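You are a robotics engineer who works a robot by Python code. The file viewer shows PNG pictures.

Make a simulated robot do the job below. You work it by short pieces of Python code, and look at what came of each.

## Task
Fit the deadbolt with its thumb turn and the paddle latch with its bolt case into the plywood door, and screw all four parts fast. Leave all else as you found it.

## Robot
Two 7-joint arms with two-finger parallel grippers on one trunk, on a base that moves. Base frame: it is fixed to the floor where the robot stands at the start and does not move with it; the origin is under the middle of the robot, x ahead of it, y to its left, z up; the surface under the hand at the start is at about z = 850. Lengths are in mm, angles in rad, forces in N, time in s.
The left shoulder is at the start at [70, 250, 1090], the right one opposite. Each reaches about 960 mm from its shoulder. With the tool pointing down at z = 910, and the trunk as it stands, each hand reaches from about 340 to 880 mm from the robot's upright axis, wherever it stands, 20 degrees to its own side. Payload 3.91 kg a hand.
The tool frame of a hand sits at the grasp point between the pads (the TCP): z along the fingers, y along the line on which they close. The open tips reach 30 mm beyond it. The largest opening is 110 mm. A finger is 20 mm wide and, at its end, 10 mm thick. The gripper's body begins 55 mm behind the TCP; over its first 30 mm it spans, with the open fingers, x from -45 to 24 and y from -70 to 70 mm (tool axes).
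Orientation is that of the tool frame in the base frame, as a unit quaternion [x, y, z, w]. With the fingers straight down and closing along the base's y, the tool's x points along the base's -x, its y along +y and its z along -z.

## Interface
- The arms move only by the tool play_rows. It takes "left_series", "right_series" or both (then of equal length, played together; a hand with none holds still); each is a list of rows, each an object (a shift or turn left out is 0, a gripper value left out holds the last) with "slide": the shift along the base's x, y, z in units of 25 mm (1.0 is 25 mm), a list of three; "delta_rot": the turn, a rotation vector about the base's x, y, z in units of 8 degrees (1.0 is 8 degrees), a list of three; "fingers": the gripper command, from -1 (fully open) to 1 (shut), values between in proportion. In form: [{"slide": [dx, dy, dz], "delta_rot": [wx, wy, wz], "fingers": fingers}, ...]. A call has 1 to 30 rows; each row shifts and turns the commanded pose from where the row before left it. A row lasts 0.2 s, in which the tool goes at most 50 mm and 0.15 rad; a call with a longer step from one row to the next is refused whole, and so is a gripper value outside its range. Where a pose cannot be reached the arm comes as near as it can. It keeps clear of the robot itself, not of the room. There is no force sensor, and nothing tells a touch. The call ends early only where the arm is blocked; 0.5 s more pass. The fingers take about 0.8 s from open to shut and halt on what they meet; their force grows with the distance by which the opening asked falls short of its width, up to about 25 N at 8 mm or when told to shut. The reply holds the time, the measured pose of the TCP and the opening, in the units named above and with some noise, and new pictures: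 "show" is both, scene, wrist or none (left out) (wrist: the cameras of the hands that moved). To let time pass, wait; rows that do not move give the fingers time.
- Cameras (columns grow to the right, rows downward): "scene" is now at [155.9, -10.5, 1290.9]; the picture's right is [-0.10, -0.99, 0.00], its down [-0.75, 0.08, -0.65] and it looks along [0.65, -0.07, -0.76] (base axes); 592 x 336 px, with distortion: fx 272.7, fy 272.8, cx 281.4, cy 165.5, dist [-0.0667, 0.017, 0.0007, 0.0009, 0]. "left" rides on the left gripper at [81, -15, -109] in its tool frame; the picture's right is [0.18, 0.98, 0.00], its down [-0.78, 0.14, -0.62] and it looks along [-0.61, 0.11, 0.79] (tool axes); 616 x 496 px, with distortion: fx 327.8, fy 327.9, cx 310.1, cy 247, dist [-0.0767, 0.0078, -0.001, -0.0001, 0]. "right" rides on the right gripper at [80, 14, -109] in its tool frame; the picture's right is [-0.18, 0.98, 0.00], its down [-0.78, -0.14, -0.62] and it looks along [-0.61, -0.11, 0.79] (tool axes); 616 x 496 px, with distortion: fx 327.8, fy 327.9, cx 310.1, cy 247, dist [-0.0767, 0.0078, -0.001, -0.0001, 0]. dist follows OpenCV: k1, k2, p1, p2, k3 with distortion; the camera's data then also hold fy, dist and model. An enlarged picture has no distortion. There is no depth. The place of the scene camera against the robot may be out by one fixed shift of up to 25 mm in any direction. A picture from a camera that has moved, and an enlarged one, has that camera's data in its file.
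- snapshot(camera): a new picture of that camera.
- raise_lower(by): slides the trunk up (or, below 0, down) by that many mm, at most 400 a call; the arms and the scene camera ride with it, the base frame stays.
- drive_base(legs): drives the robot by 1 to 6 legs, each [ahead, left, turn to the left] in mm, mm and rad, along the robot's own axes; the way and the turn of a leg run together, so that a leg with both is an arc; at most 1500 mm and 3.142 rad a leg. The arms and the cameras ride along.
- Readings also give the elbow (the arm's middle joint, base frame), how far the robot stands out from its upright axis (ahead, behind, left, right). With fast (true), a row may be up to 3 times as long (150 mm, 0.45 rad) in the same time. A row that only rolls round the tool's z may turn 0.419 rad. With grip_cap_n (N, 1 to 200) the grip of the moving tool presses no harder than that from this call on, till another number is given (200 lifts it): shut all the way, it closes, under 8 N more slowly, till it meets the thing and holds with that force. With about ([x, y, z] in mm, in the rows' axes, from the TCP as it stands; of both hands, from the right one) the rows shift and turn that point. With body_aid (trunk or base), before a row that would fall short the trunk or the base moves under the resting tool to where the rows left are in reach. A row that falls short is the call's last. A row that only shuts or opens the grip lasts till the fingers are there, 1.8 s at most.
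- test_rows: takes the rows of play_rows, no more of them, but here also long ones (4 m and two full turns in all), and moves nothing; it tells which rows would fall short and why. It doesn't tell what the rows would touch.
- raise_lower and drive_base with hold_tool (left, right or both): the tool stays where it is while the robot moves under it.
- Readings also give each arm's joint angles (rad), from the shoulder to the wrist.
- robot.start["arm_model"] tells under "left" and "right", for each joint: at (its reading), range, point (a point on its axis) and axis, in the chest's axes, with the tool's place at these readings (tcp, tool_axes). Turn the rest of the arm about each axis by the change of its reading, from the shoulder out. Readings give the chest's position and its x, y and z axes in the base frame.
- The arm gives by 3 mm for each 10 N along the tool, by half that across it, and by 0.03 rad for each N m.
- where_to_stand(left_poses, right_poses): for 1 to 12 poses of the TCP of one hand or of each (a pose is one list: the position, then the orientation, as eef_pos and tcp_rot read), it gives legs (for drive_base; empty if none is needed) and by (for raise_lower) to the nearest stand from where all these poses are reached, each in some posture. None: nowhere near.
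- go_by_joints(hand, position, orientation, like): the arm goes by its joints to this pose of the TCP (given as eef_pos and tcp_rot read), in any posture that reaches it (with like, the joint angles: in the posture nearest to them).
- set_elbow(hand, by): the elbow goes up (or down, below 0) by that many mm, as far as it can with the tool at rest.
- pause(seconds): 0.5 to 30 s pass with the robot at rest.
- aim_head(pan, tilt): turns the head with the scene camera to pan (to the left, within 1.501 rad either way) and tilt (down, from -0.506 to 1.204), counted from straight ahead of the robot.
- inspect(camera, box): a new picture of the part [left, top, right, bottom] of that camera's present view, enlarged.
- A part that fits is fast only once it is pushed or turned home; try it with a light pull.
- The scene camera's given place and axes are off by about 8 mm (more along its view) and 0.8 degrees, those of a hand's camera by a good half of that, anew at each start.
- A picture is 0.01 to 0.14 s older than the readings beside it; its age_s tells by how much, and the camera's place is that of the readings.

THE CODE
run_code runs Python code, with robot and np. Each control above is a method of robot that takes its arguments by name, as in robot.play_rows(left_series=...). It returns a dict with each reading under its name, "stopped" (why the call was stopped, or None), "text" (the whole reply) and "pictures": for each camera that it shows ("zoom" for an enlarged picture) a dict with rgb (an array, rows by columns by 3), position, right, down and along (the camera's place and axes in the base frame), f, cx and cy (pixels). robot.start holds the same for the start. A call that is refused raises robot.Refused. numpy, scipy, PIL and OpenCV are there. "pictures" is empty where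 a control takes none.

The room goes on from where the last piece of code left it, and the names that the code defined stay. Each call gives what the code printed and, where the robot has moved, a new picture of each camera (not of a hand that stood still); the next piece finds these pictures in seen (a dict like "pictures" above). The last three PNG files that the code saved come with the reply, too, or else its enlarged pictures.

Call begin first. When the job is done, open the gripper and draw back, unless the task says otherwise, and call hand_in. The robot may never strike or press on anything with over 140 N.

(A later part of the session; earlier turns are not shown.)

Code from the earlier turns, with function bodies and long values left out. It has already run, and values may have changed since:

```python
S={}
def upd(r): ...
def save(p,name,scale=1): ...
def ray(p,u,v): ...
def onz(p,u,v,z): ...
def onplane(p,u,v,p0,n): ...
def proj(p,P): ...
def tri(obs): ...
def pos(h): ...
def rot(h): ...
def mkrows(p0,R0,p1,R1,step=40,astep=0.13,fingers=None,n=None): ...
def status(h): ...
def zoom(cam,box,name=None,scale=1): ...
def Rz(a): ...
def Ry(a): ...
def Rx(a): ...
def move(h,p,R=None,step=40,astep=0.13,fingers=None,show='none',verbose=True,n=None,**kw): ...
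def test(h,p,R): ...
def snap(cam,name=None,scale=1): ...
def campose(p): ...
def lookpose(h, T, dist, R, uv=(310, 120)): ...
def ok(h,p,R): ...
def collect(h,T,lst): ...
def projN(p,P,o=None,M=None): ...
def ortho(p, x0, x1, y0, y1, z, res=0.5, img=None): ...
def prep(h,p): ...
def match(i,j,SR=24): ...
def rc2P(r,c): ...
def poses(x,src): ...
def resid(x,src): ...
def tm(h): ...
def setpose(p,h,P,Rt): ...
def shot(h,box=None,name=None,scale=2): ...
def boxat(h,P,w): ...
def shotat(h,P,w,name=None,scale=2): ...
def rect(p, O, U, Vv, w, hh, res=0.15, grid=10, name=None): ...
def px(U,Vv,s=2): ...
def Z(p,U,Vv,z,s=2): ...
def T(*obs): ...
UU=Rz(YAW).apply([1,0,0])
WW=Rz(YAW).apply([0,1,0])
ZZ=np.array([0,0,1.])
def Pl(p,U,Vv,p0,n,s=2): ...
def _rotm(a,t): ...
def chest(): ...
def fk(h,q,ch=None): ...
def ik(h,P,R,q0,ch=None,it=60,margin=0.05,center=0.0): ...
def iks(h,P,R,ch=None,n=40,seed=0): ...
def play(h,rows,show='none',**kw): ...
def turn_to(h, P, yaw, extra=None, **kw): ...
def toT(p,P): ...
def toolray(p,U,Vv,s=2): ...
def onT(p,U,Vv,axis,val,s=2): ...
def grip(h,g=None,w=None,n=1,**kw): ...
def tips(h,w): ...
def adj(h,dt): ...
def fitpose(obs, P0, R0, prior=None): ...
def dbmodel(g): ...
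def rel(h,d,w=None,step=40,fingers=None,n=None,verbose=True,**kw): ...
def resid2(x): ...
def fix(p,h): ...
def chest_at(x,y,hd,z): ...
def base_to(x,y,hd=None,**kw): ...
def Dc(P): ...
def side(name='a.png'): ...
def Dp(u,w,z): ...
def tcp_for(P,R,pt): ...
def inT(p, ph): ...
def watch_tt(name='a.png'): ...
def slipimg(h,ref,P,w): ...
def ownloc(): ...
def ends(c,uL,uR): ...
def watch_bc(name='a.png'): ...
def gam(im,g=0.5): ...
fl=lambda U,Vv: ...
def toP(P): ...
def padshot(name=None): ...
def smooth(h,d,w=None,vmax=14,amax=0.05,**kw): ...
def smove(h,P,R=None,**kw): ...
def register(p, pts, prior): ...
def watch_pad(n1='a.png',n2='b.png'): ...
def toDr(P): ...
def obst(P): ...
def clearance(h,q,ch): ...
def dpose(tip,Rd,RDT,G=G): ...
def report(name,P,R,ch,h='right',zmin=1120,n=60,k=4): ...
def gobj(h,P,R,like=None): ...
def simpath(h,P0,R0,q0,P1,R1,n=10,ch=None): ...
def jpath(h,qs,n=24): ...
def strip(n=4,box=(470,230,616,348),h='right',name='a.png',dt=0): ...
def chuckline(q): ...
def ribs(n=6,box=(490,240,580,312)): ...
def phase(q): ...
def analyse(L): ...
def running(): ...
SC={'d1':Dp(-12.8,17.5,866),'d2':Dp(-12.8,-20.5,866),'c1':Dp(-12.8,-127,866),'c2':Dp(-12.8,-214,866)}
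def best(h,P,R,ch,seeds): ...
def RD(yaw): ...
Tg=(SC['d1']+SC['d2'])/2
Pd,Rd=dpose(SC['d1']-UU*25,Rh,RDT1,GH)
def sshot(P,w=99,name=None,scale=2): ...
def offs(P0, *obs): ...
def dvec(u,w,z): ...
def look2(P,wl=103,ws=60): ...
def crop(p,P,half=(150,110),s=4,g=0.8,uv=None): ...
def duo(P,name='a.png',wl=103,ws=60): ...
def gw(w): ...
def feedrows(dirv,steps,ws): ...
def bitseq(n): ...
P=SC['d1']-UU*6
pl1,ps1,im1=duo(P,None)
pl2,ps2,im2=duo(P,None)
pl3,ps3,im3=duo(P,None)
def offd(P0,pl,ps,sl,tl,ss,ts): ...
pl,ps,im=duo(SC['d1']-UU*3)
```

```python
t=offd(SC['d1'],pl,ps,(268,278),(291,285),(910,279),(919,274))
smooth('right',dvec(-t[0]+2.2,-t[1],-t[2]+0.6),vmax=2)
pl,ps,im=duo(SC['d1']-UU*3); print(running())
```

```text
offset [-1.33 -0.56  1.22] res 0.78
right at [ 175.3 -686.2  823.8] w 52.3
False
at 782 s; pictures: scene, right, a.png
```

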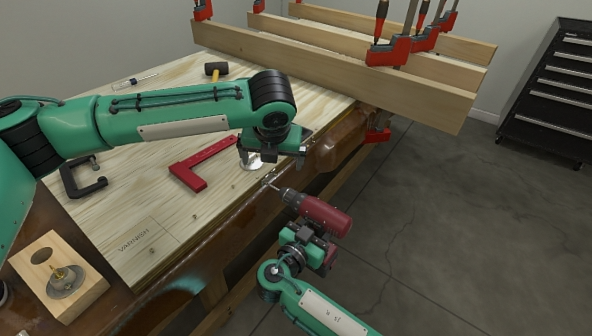

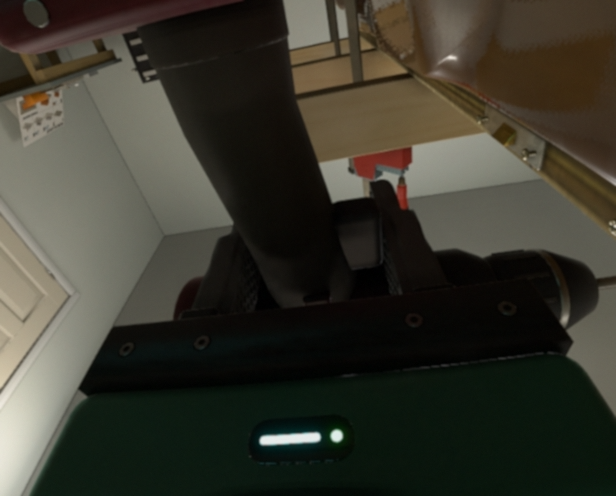

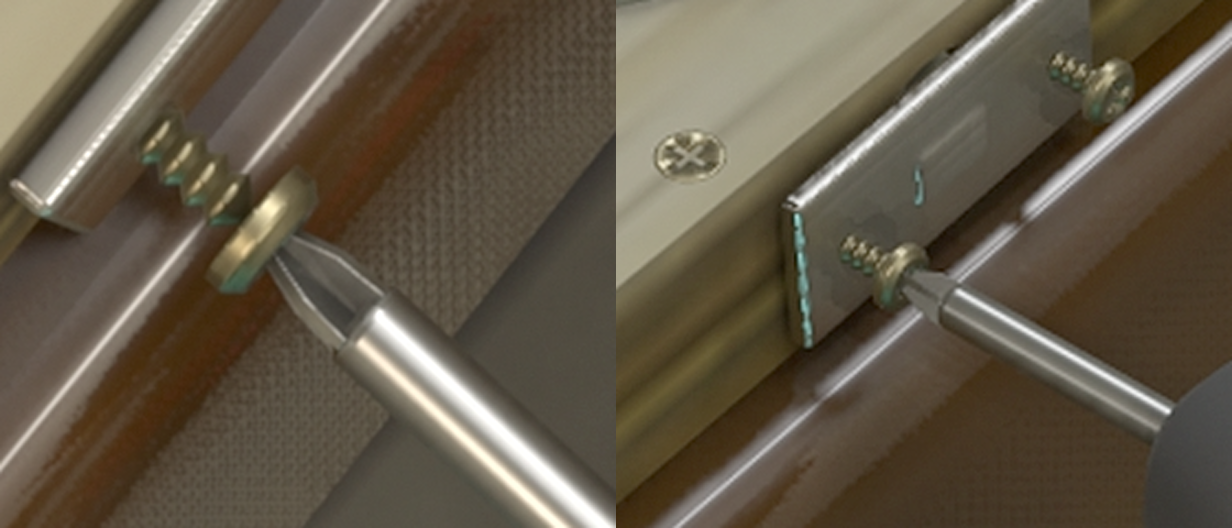

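```python
rows=feedrows(UU,[1.2,2.0,1.0,0.05,0,0],[0,0,0,54,54,54]); rows[0]['slide'][2]+=0.6/25
r=play('right',rows); print(pos('right'),S['right_width'],S['t'])
pl,ps,im=duo(SC['d1']+UU*1); print(running(),np.degrees((rot('right')*Rd.inv()).as_rotvec()))
```

```text
[ 182.9 -686.4  823.8] 54.0 783.5
False [0.   0.   0.11]
at 783 s; pictures: scene, right, a.png
```

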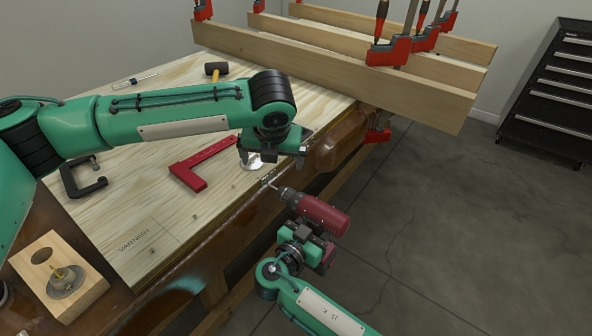

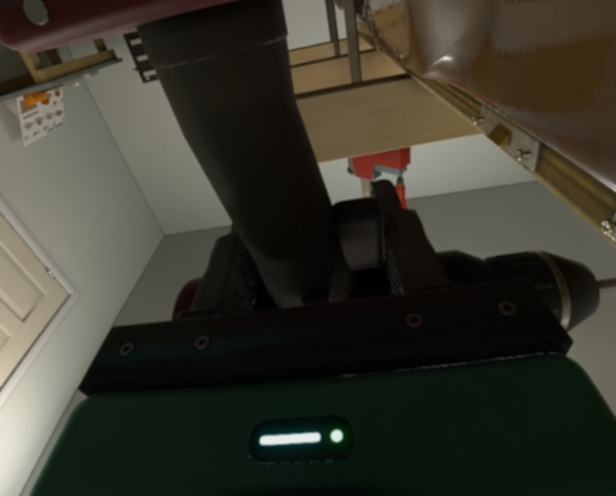

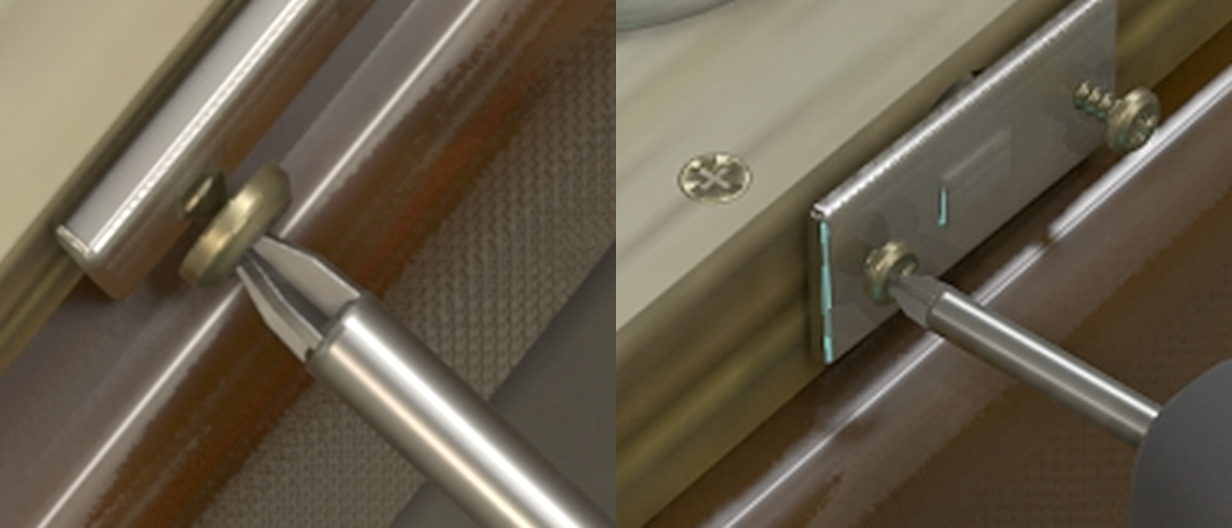

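```python
pl,ps=look2(Tg+UU*5,110,60); save(pl,'l.png',2); save(gam(ps['rgb'],0.7),'s.png',2)
im=rect(ps,Dp(-3,-1.5,866),-WW,ZZ,110,70,res=0.1,grid=5); save(gam(im,0.7),'a.png')
```

```text
at 783 s; pictures: l.png, s.png, a.png
```

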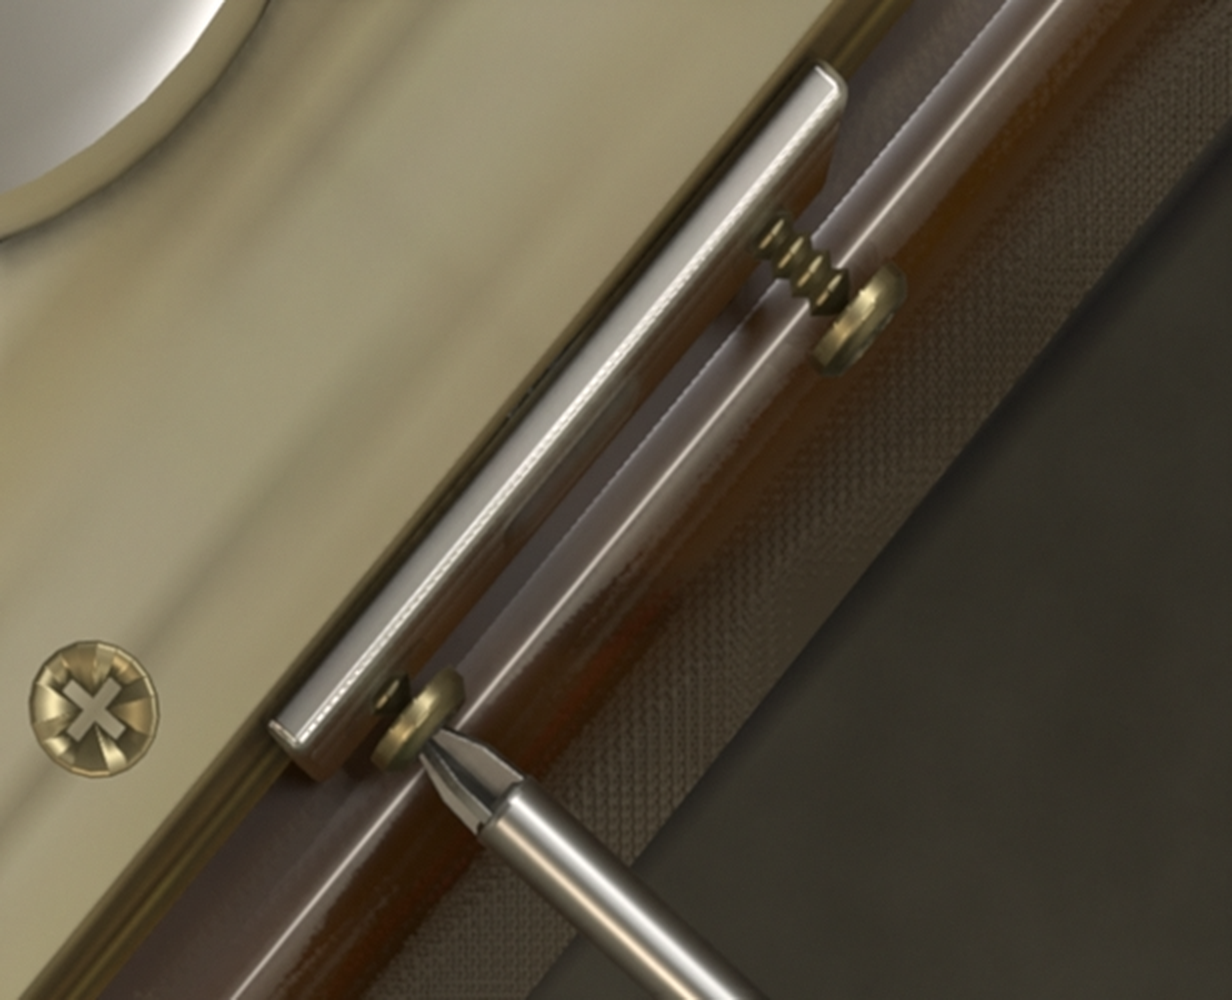

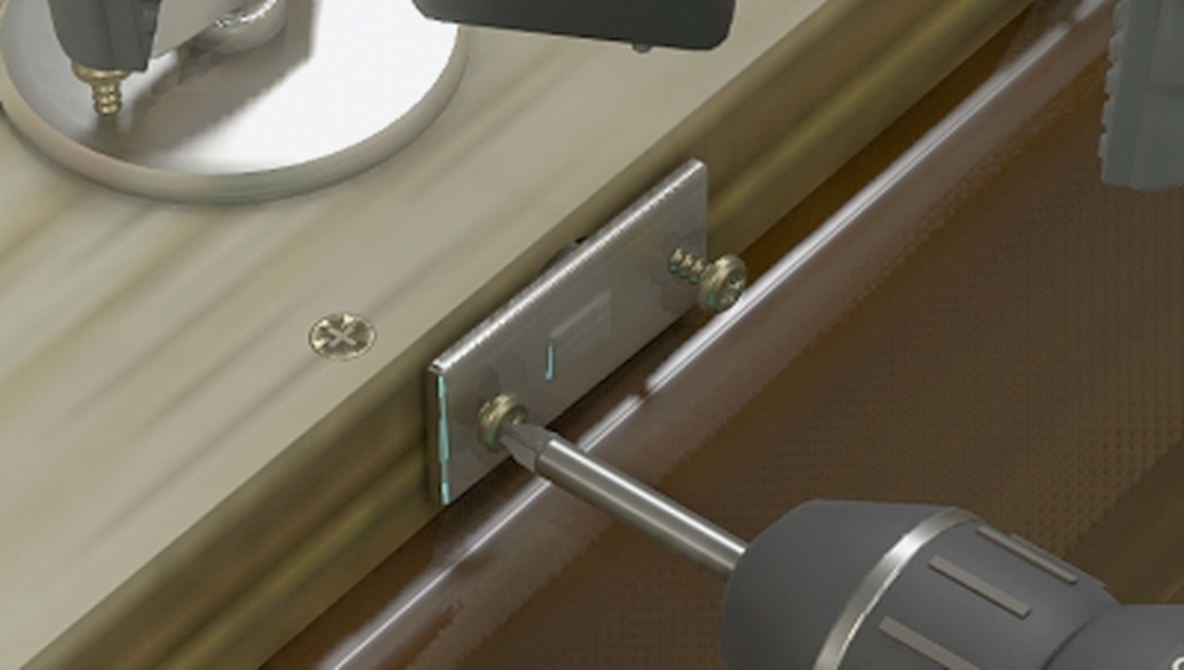

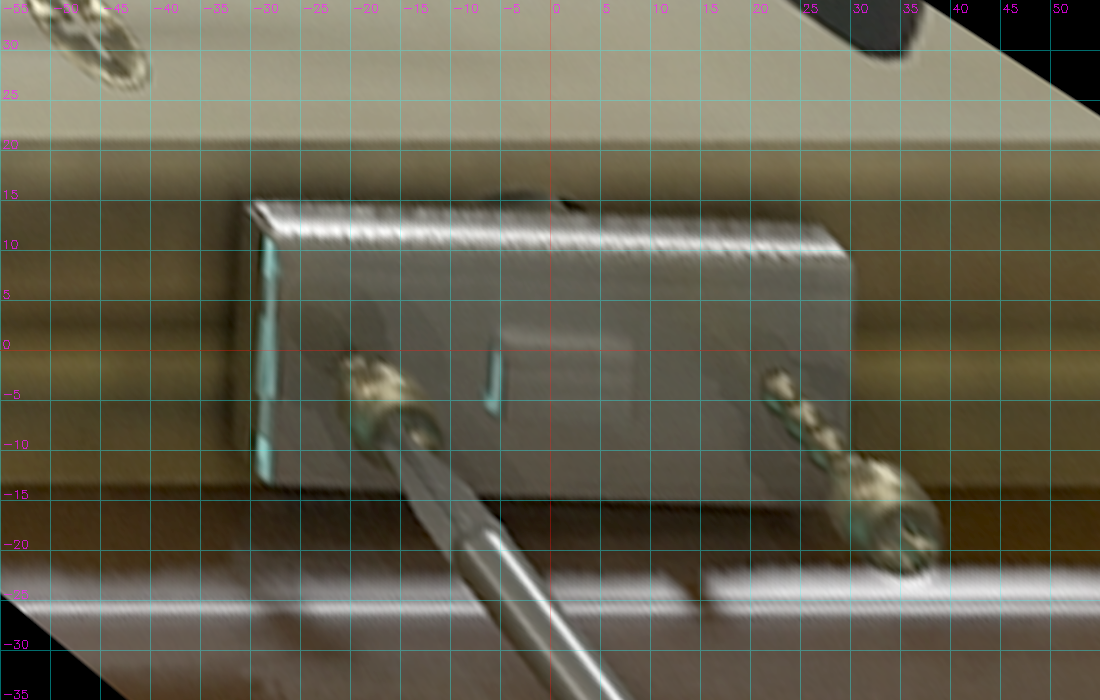

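```python
smooth('right',dvec(-14,0,0),vmax=4)
grip('right',w=50.5,n=3); print(running())
smooth('right',dvec(0,-41.5,-0.5),vmax=8)
smooth('right',dvec(5,0,0),vmax=4)
SC['d2']=Dp(-13,-22,865); SC['d1']=Dp(-13,19,866)
pl,ps,im=duo(SC['d2']-UU*3); print(running())
```

```text
right at [ 168.4 -684.7  824.8] w 54.0
right width 53.5
False
right at [ 165.5 -727.5  823.9] w 53.4
right at [ 171.  -728.1  823.9] w 53.4
False
at 790 s; pictures: scene, right, a.png
```

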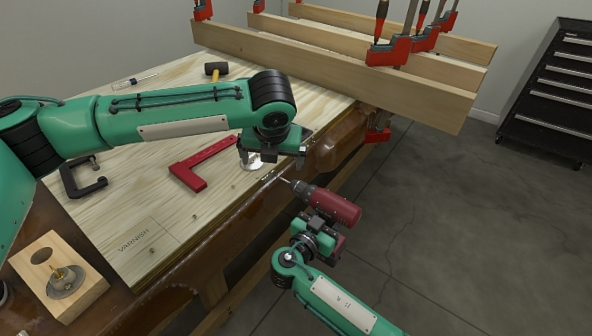

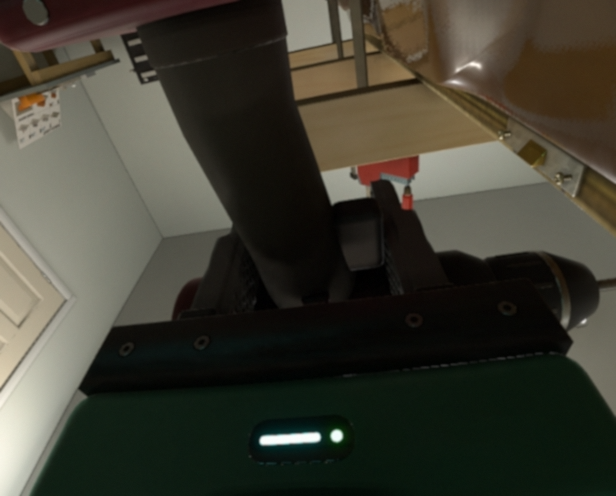

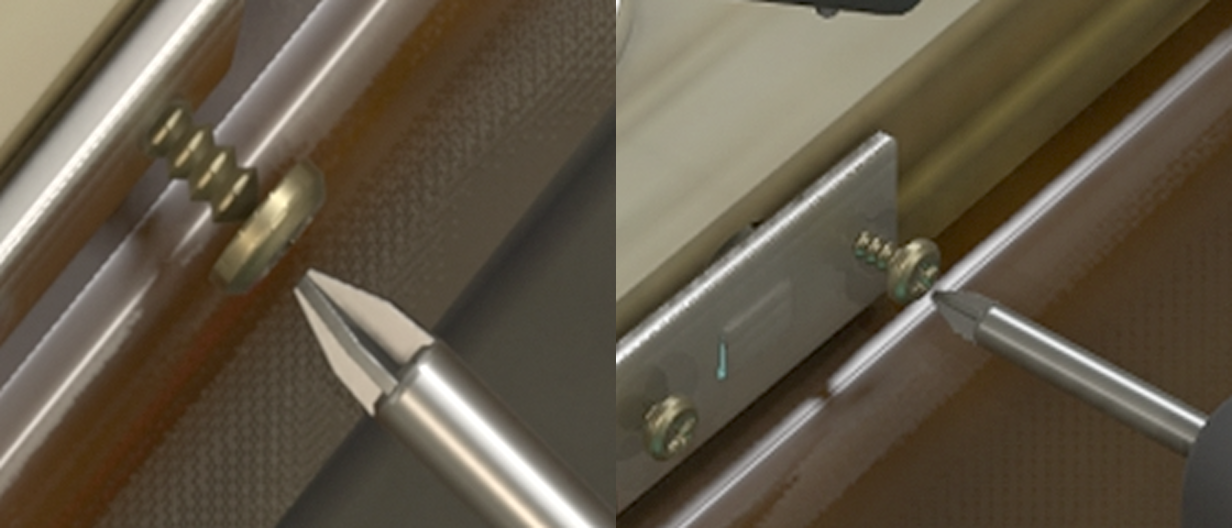

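```python
t=offd(SC['d2'],pl,ps,(287,240),(301,279),(923,275),(934,294))
smooth('right',dvec(-t[0]-0.8,-t[1],-t[2]),vmax=2)
pl,ps,im1=duo(SC['d2']-UU*3,None)
smooth('right',dvec(3.2,0,0),vmax=2)
pl,ps,im2=duo(SC['d2']-UU*3,None); save(np.vstack([im1,im2]),'a.png')
```

```text
offset [-2.02  0.72 -1.71] res 0.92
right at [ 172.5 -727.2  826.3] w 53.3
right at [ 174.  -728.1  824.9] w 53.3
at 792 s; pictures: scene, right, a.png
```

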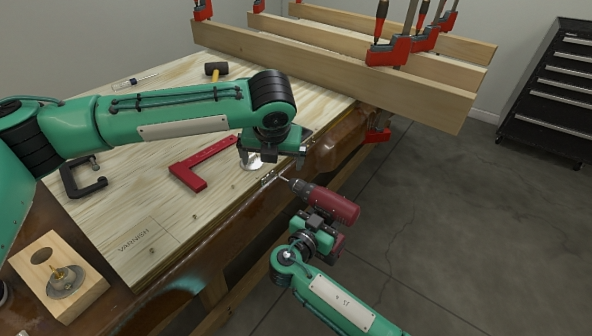

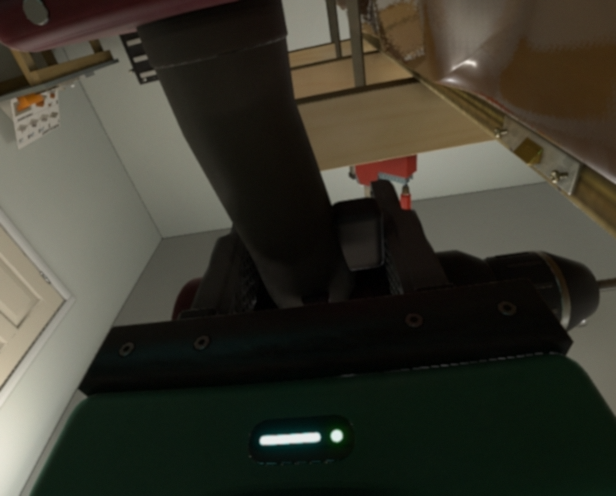

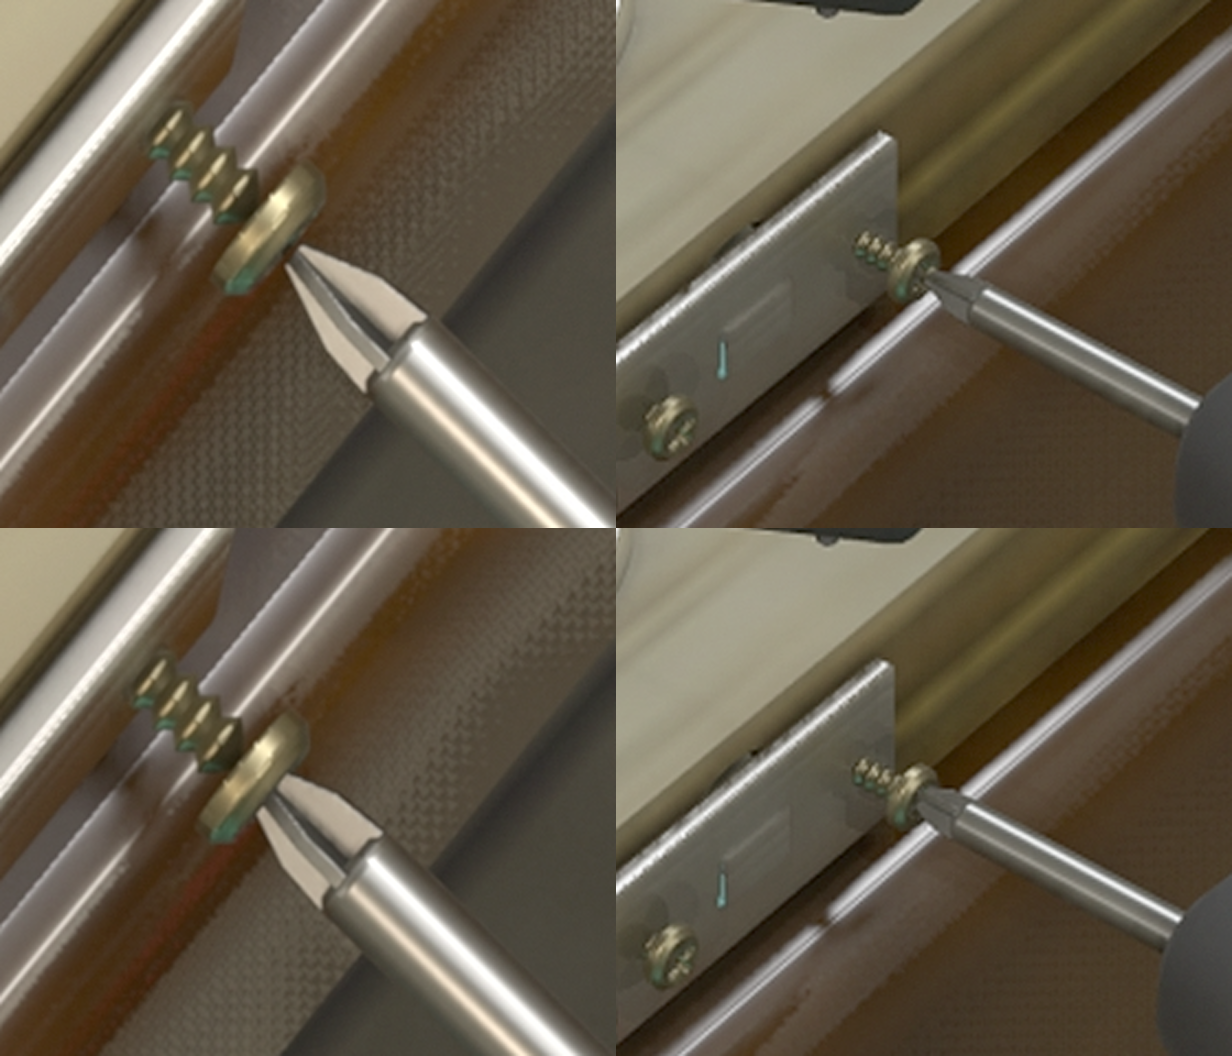

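```python
smooth('right',dvec(0.5,0,2.6),vmax=2)
pl,ps,im=duo(SC['d2']-UU*3)
ps=sshot(Tg+UU*5,60); im=rect(ps,Dp(-3,-1.5,866),-WW,ZZ,110,70,res=0.1,grid=5); save(gam(im,0.7),'b.png')
```

```text
right at [ 174.2 -728.4  827. ] w 53.3
at 793 s; pictures: scene, right, a.png, b.png
```

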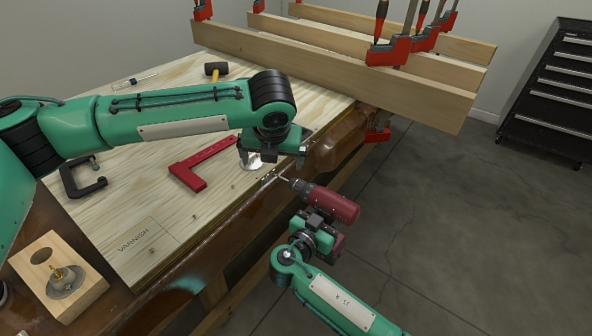

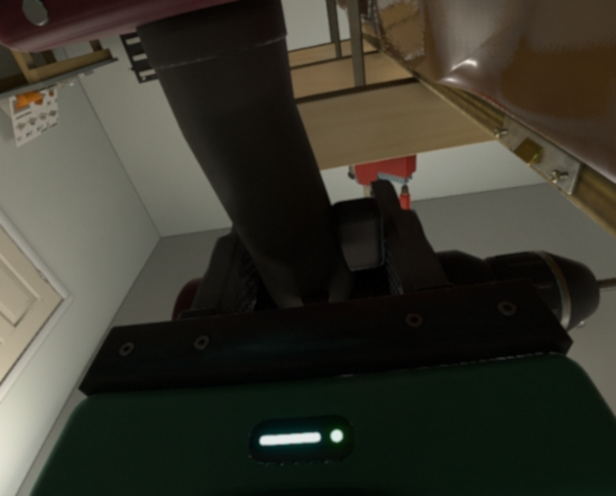

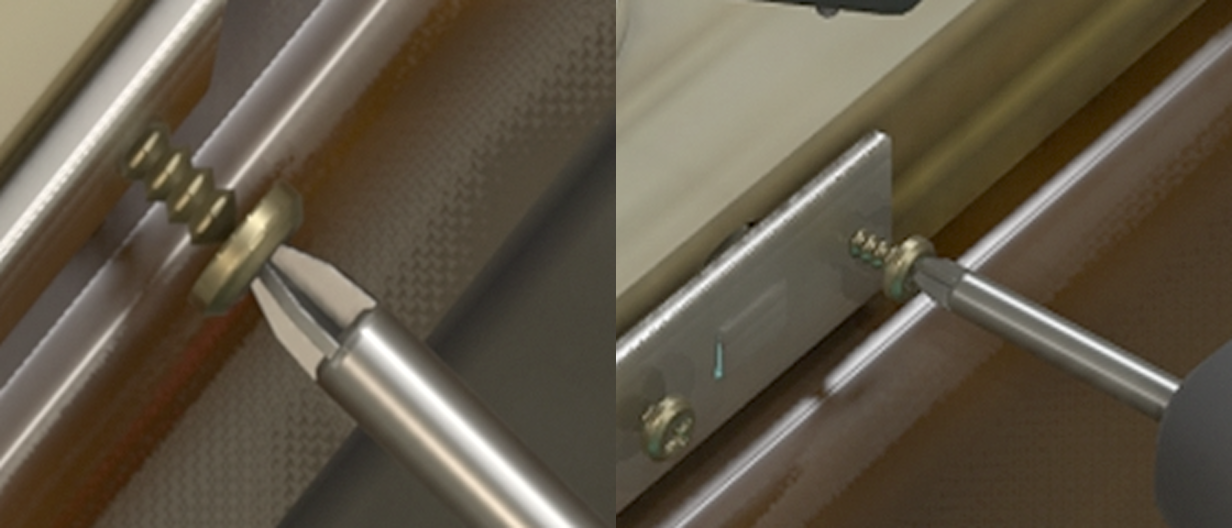

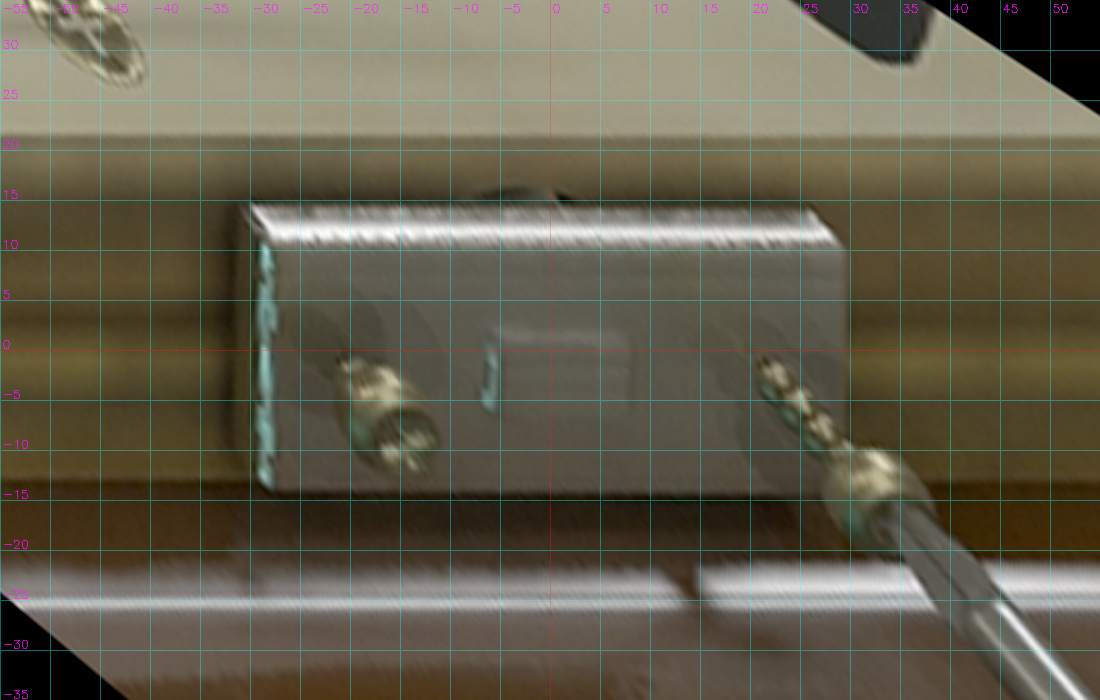

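```python
rows=feedrows(UU,[1.2,1.8,1.8,1.2,0.4,0.05,0.05,0,0],[0,0,0,0,0,0,54,54,54])
r=play('right',rows); print(pos('right'),S['right_width'],S['t'])
pl,ps,im=duo(SC['d2']+UU*4); print(running(),np.degrees((rot('right')*Rd.inv()).as_rotvec()))
ps=sshot(Tg+UU*5,60); im=rect(ps,Dp(-3,-1.5,866),-WW,ZZ,110,70,res=0.1,grid=5); save(gam(im,0.7),'b.png')
```

```text
[ 182.3 -728.3  828.4] 53.3 795.0
False [-0.22  0.69  0.57]
at 795 s; pictures: scene, right, a.png, b.png
```

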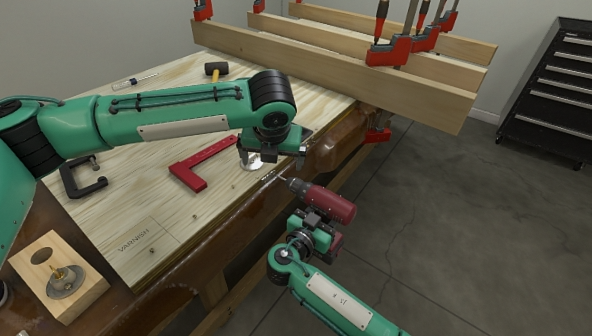

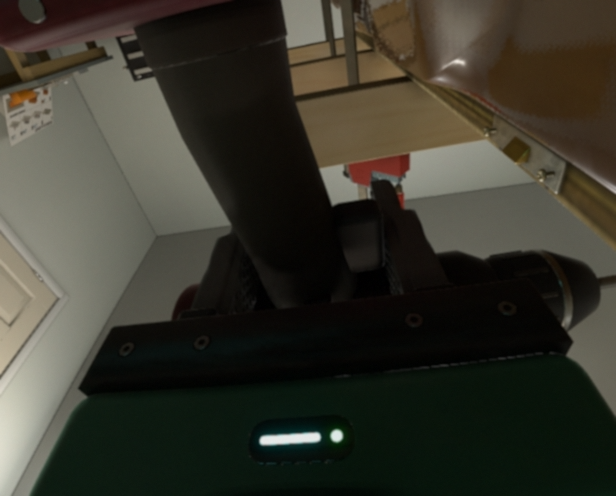

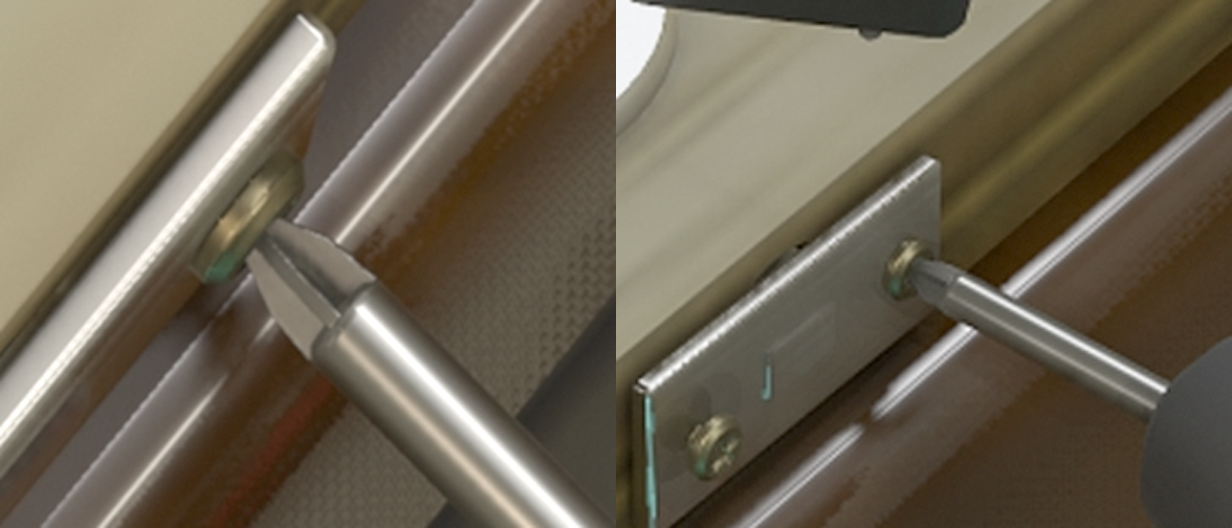

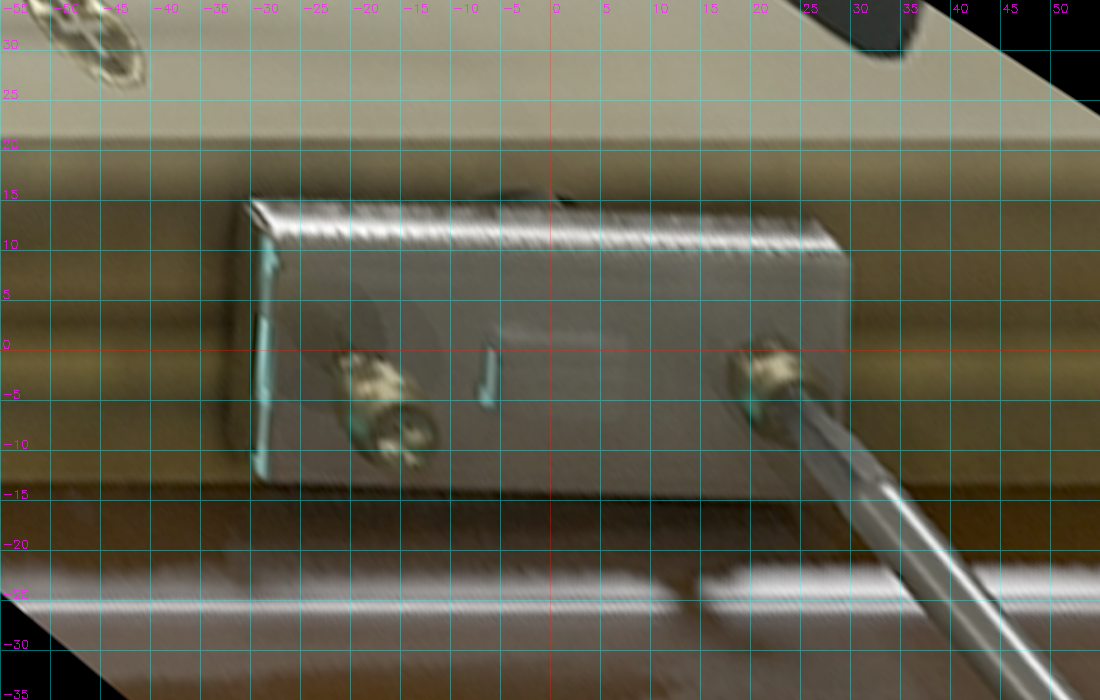

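```python
def bitwatch(P,n=4,up=None,side=None):
    box=boxat('left',P,103)
    L=[fix(robot.inspect(camera='left',box=box)['pictures']['zoom'],'left') for i in range(n)]
    return L
r=play('right',feedrows(UU,[0.05,0.05],[0,0])); print(pos('right'),S['right_width'],S['t'],np.degrees((rot('right')*Rd.inv()).as_rotvec()))
Pw=SC['d2']+UU*4
L=bitwatch(Pw,4); print([q['age_s'] for q in L])
r=play('right',feedrows(UU,[0.05,0,0],[54,54,54])); print(pos('right'),S['right_width'],S['t'],running())
L+=bitwatch(Pw,1)
save(np.hstack([gam(rect(q,Pw,-WW,UU,14,26,res=0.06,grid=0),0.8) for q in L]),'a.png')
```

```text
[ 178.2 -729.6  825.5] 45.0 796.1 [-0.84  1.22 -0.18]
[0.106, 0.096, 0.096, 0.095]
[ 182.2 -727.5  828.2] 53.5 797.6 False
at 798 s; pictures: scene, right, a.png
```

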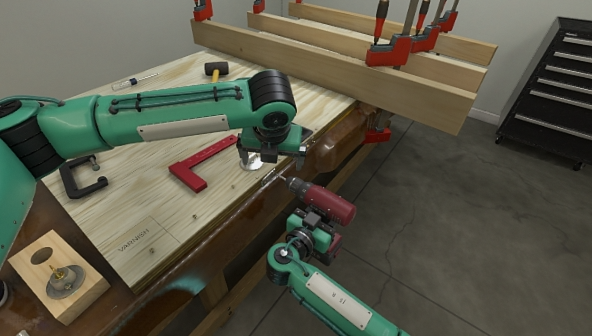

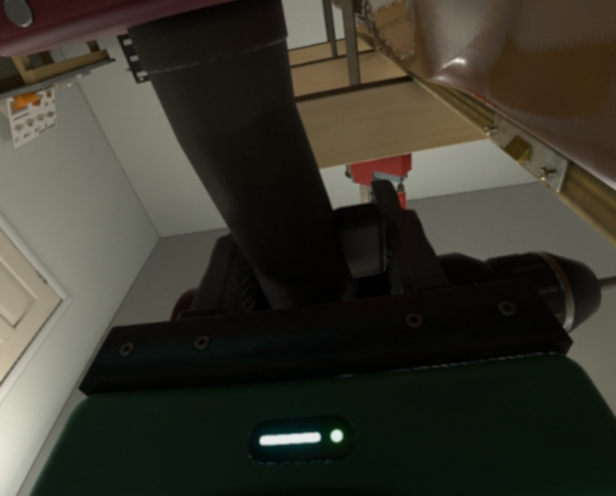

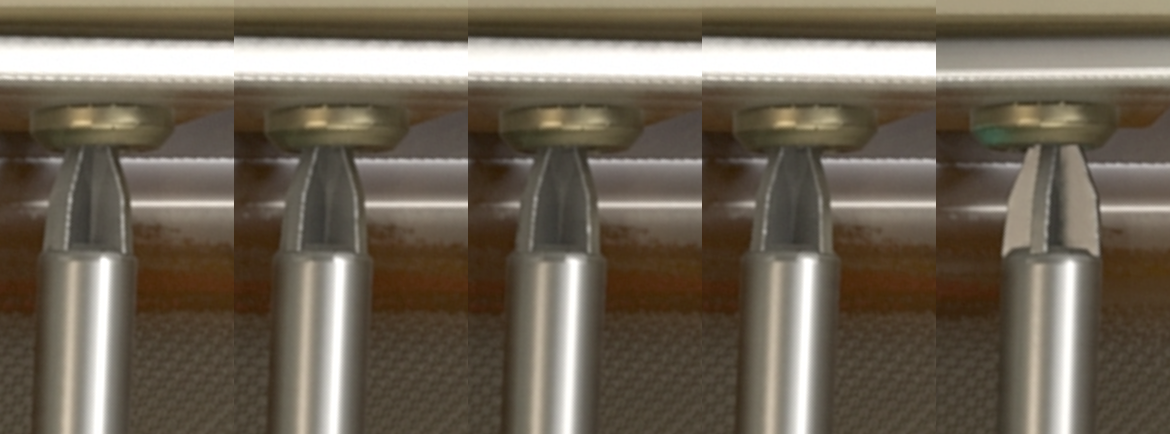

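```python
smooth('right',dvec(-10,0,-1),vmax=4)
pl,ps=look2(Tg+UU*2,110,60); save(pl,'l.png',2)
im=rect(ps,Dp(-3,-1.5,866),-WW,ZZ,110,70,res=0.1,grid=5); save(gam(im,0.7),'b.png')
ps=sshot(Tg-UU*100-ZZ*40,170,'s.png'); print(running(),np.degrees((rot('right')*Rd.inv()).as_rotvec()))
```

```text
right at [ 173.8 -727.6  826.4] w 53.3
False [0.06 0.06 0.05]
at 799 s; pictures: scene, right, l.png, b.png, s.png
```

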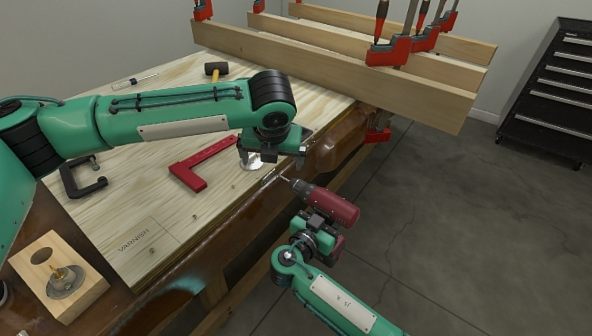

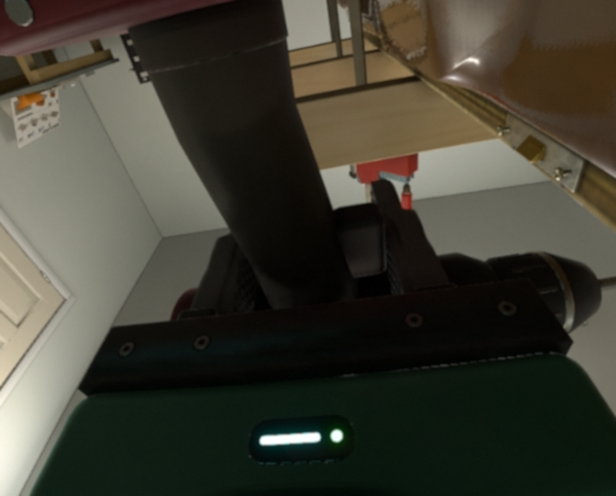

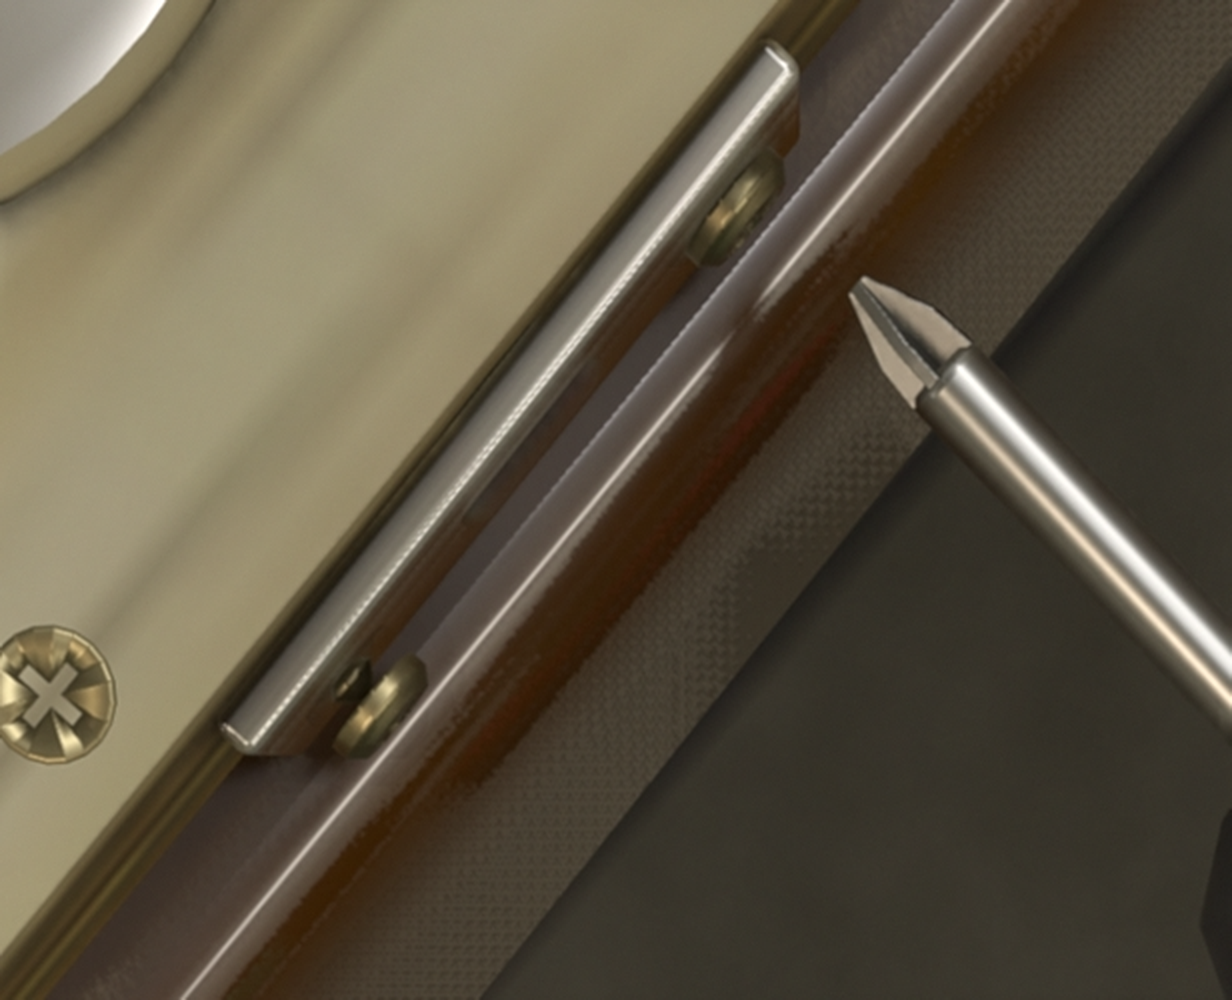

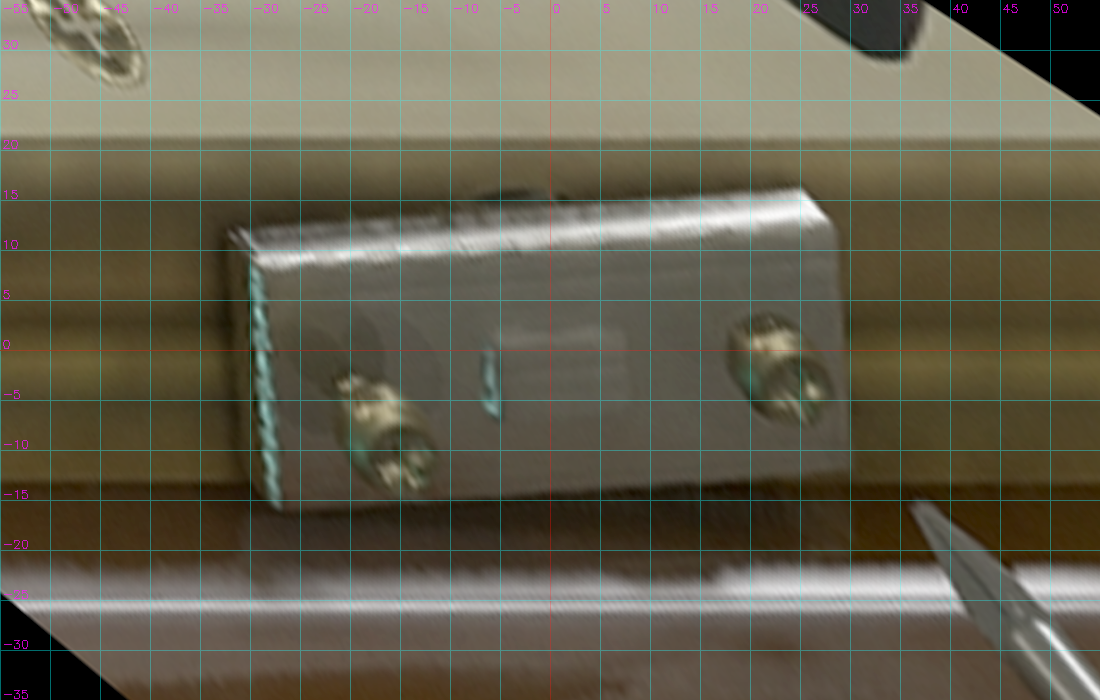

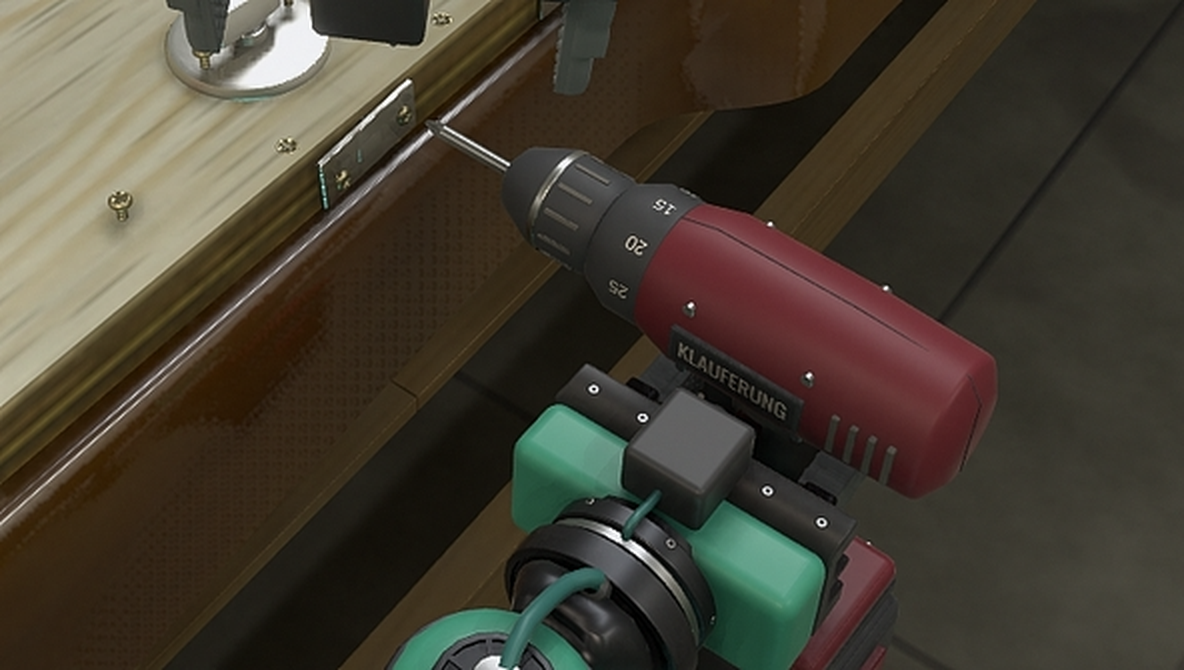

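```python
smooth('right',dvec(-5,38,-3),vmax=8)
grip('right',g=1,n=2); grip('right',w=54.5,n=3); print(running()); grip('right',w=50.5,n=3); print(running())
pl=shotat('left',SC['d1']-UU*22,130,'l.png'); ps=sshot(SC['d1']-UU*22,70,'s.png')
```

```text
right at [ 169.3 -689.1  825.3] w 53.7
right width 45.0
right width 54.8
False
right width 52.7
False
at 805 s; pictures: scene, right, l.png, s.png
```

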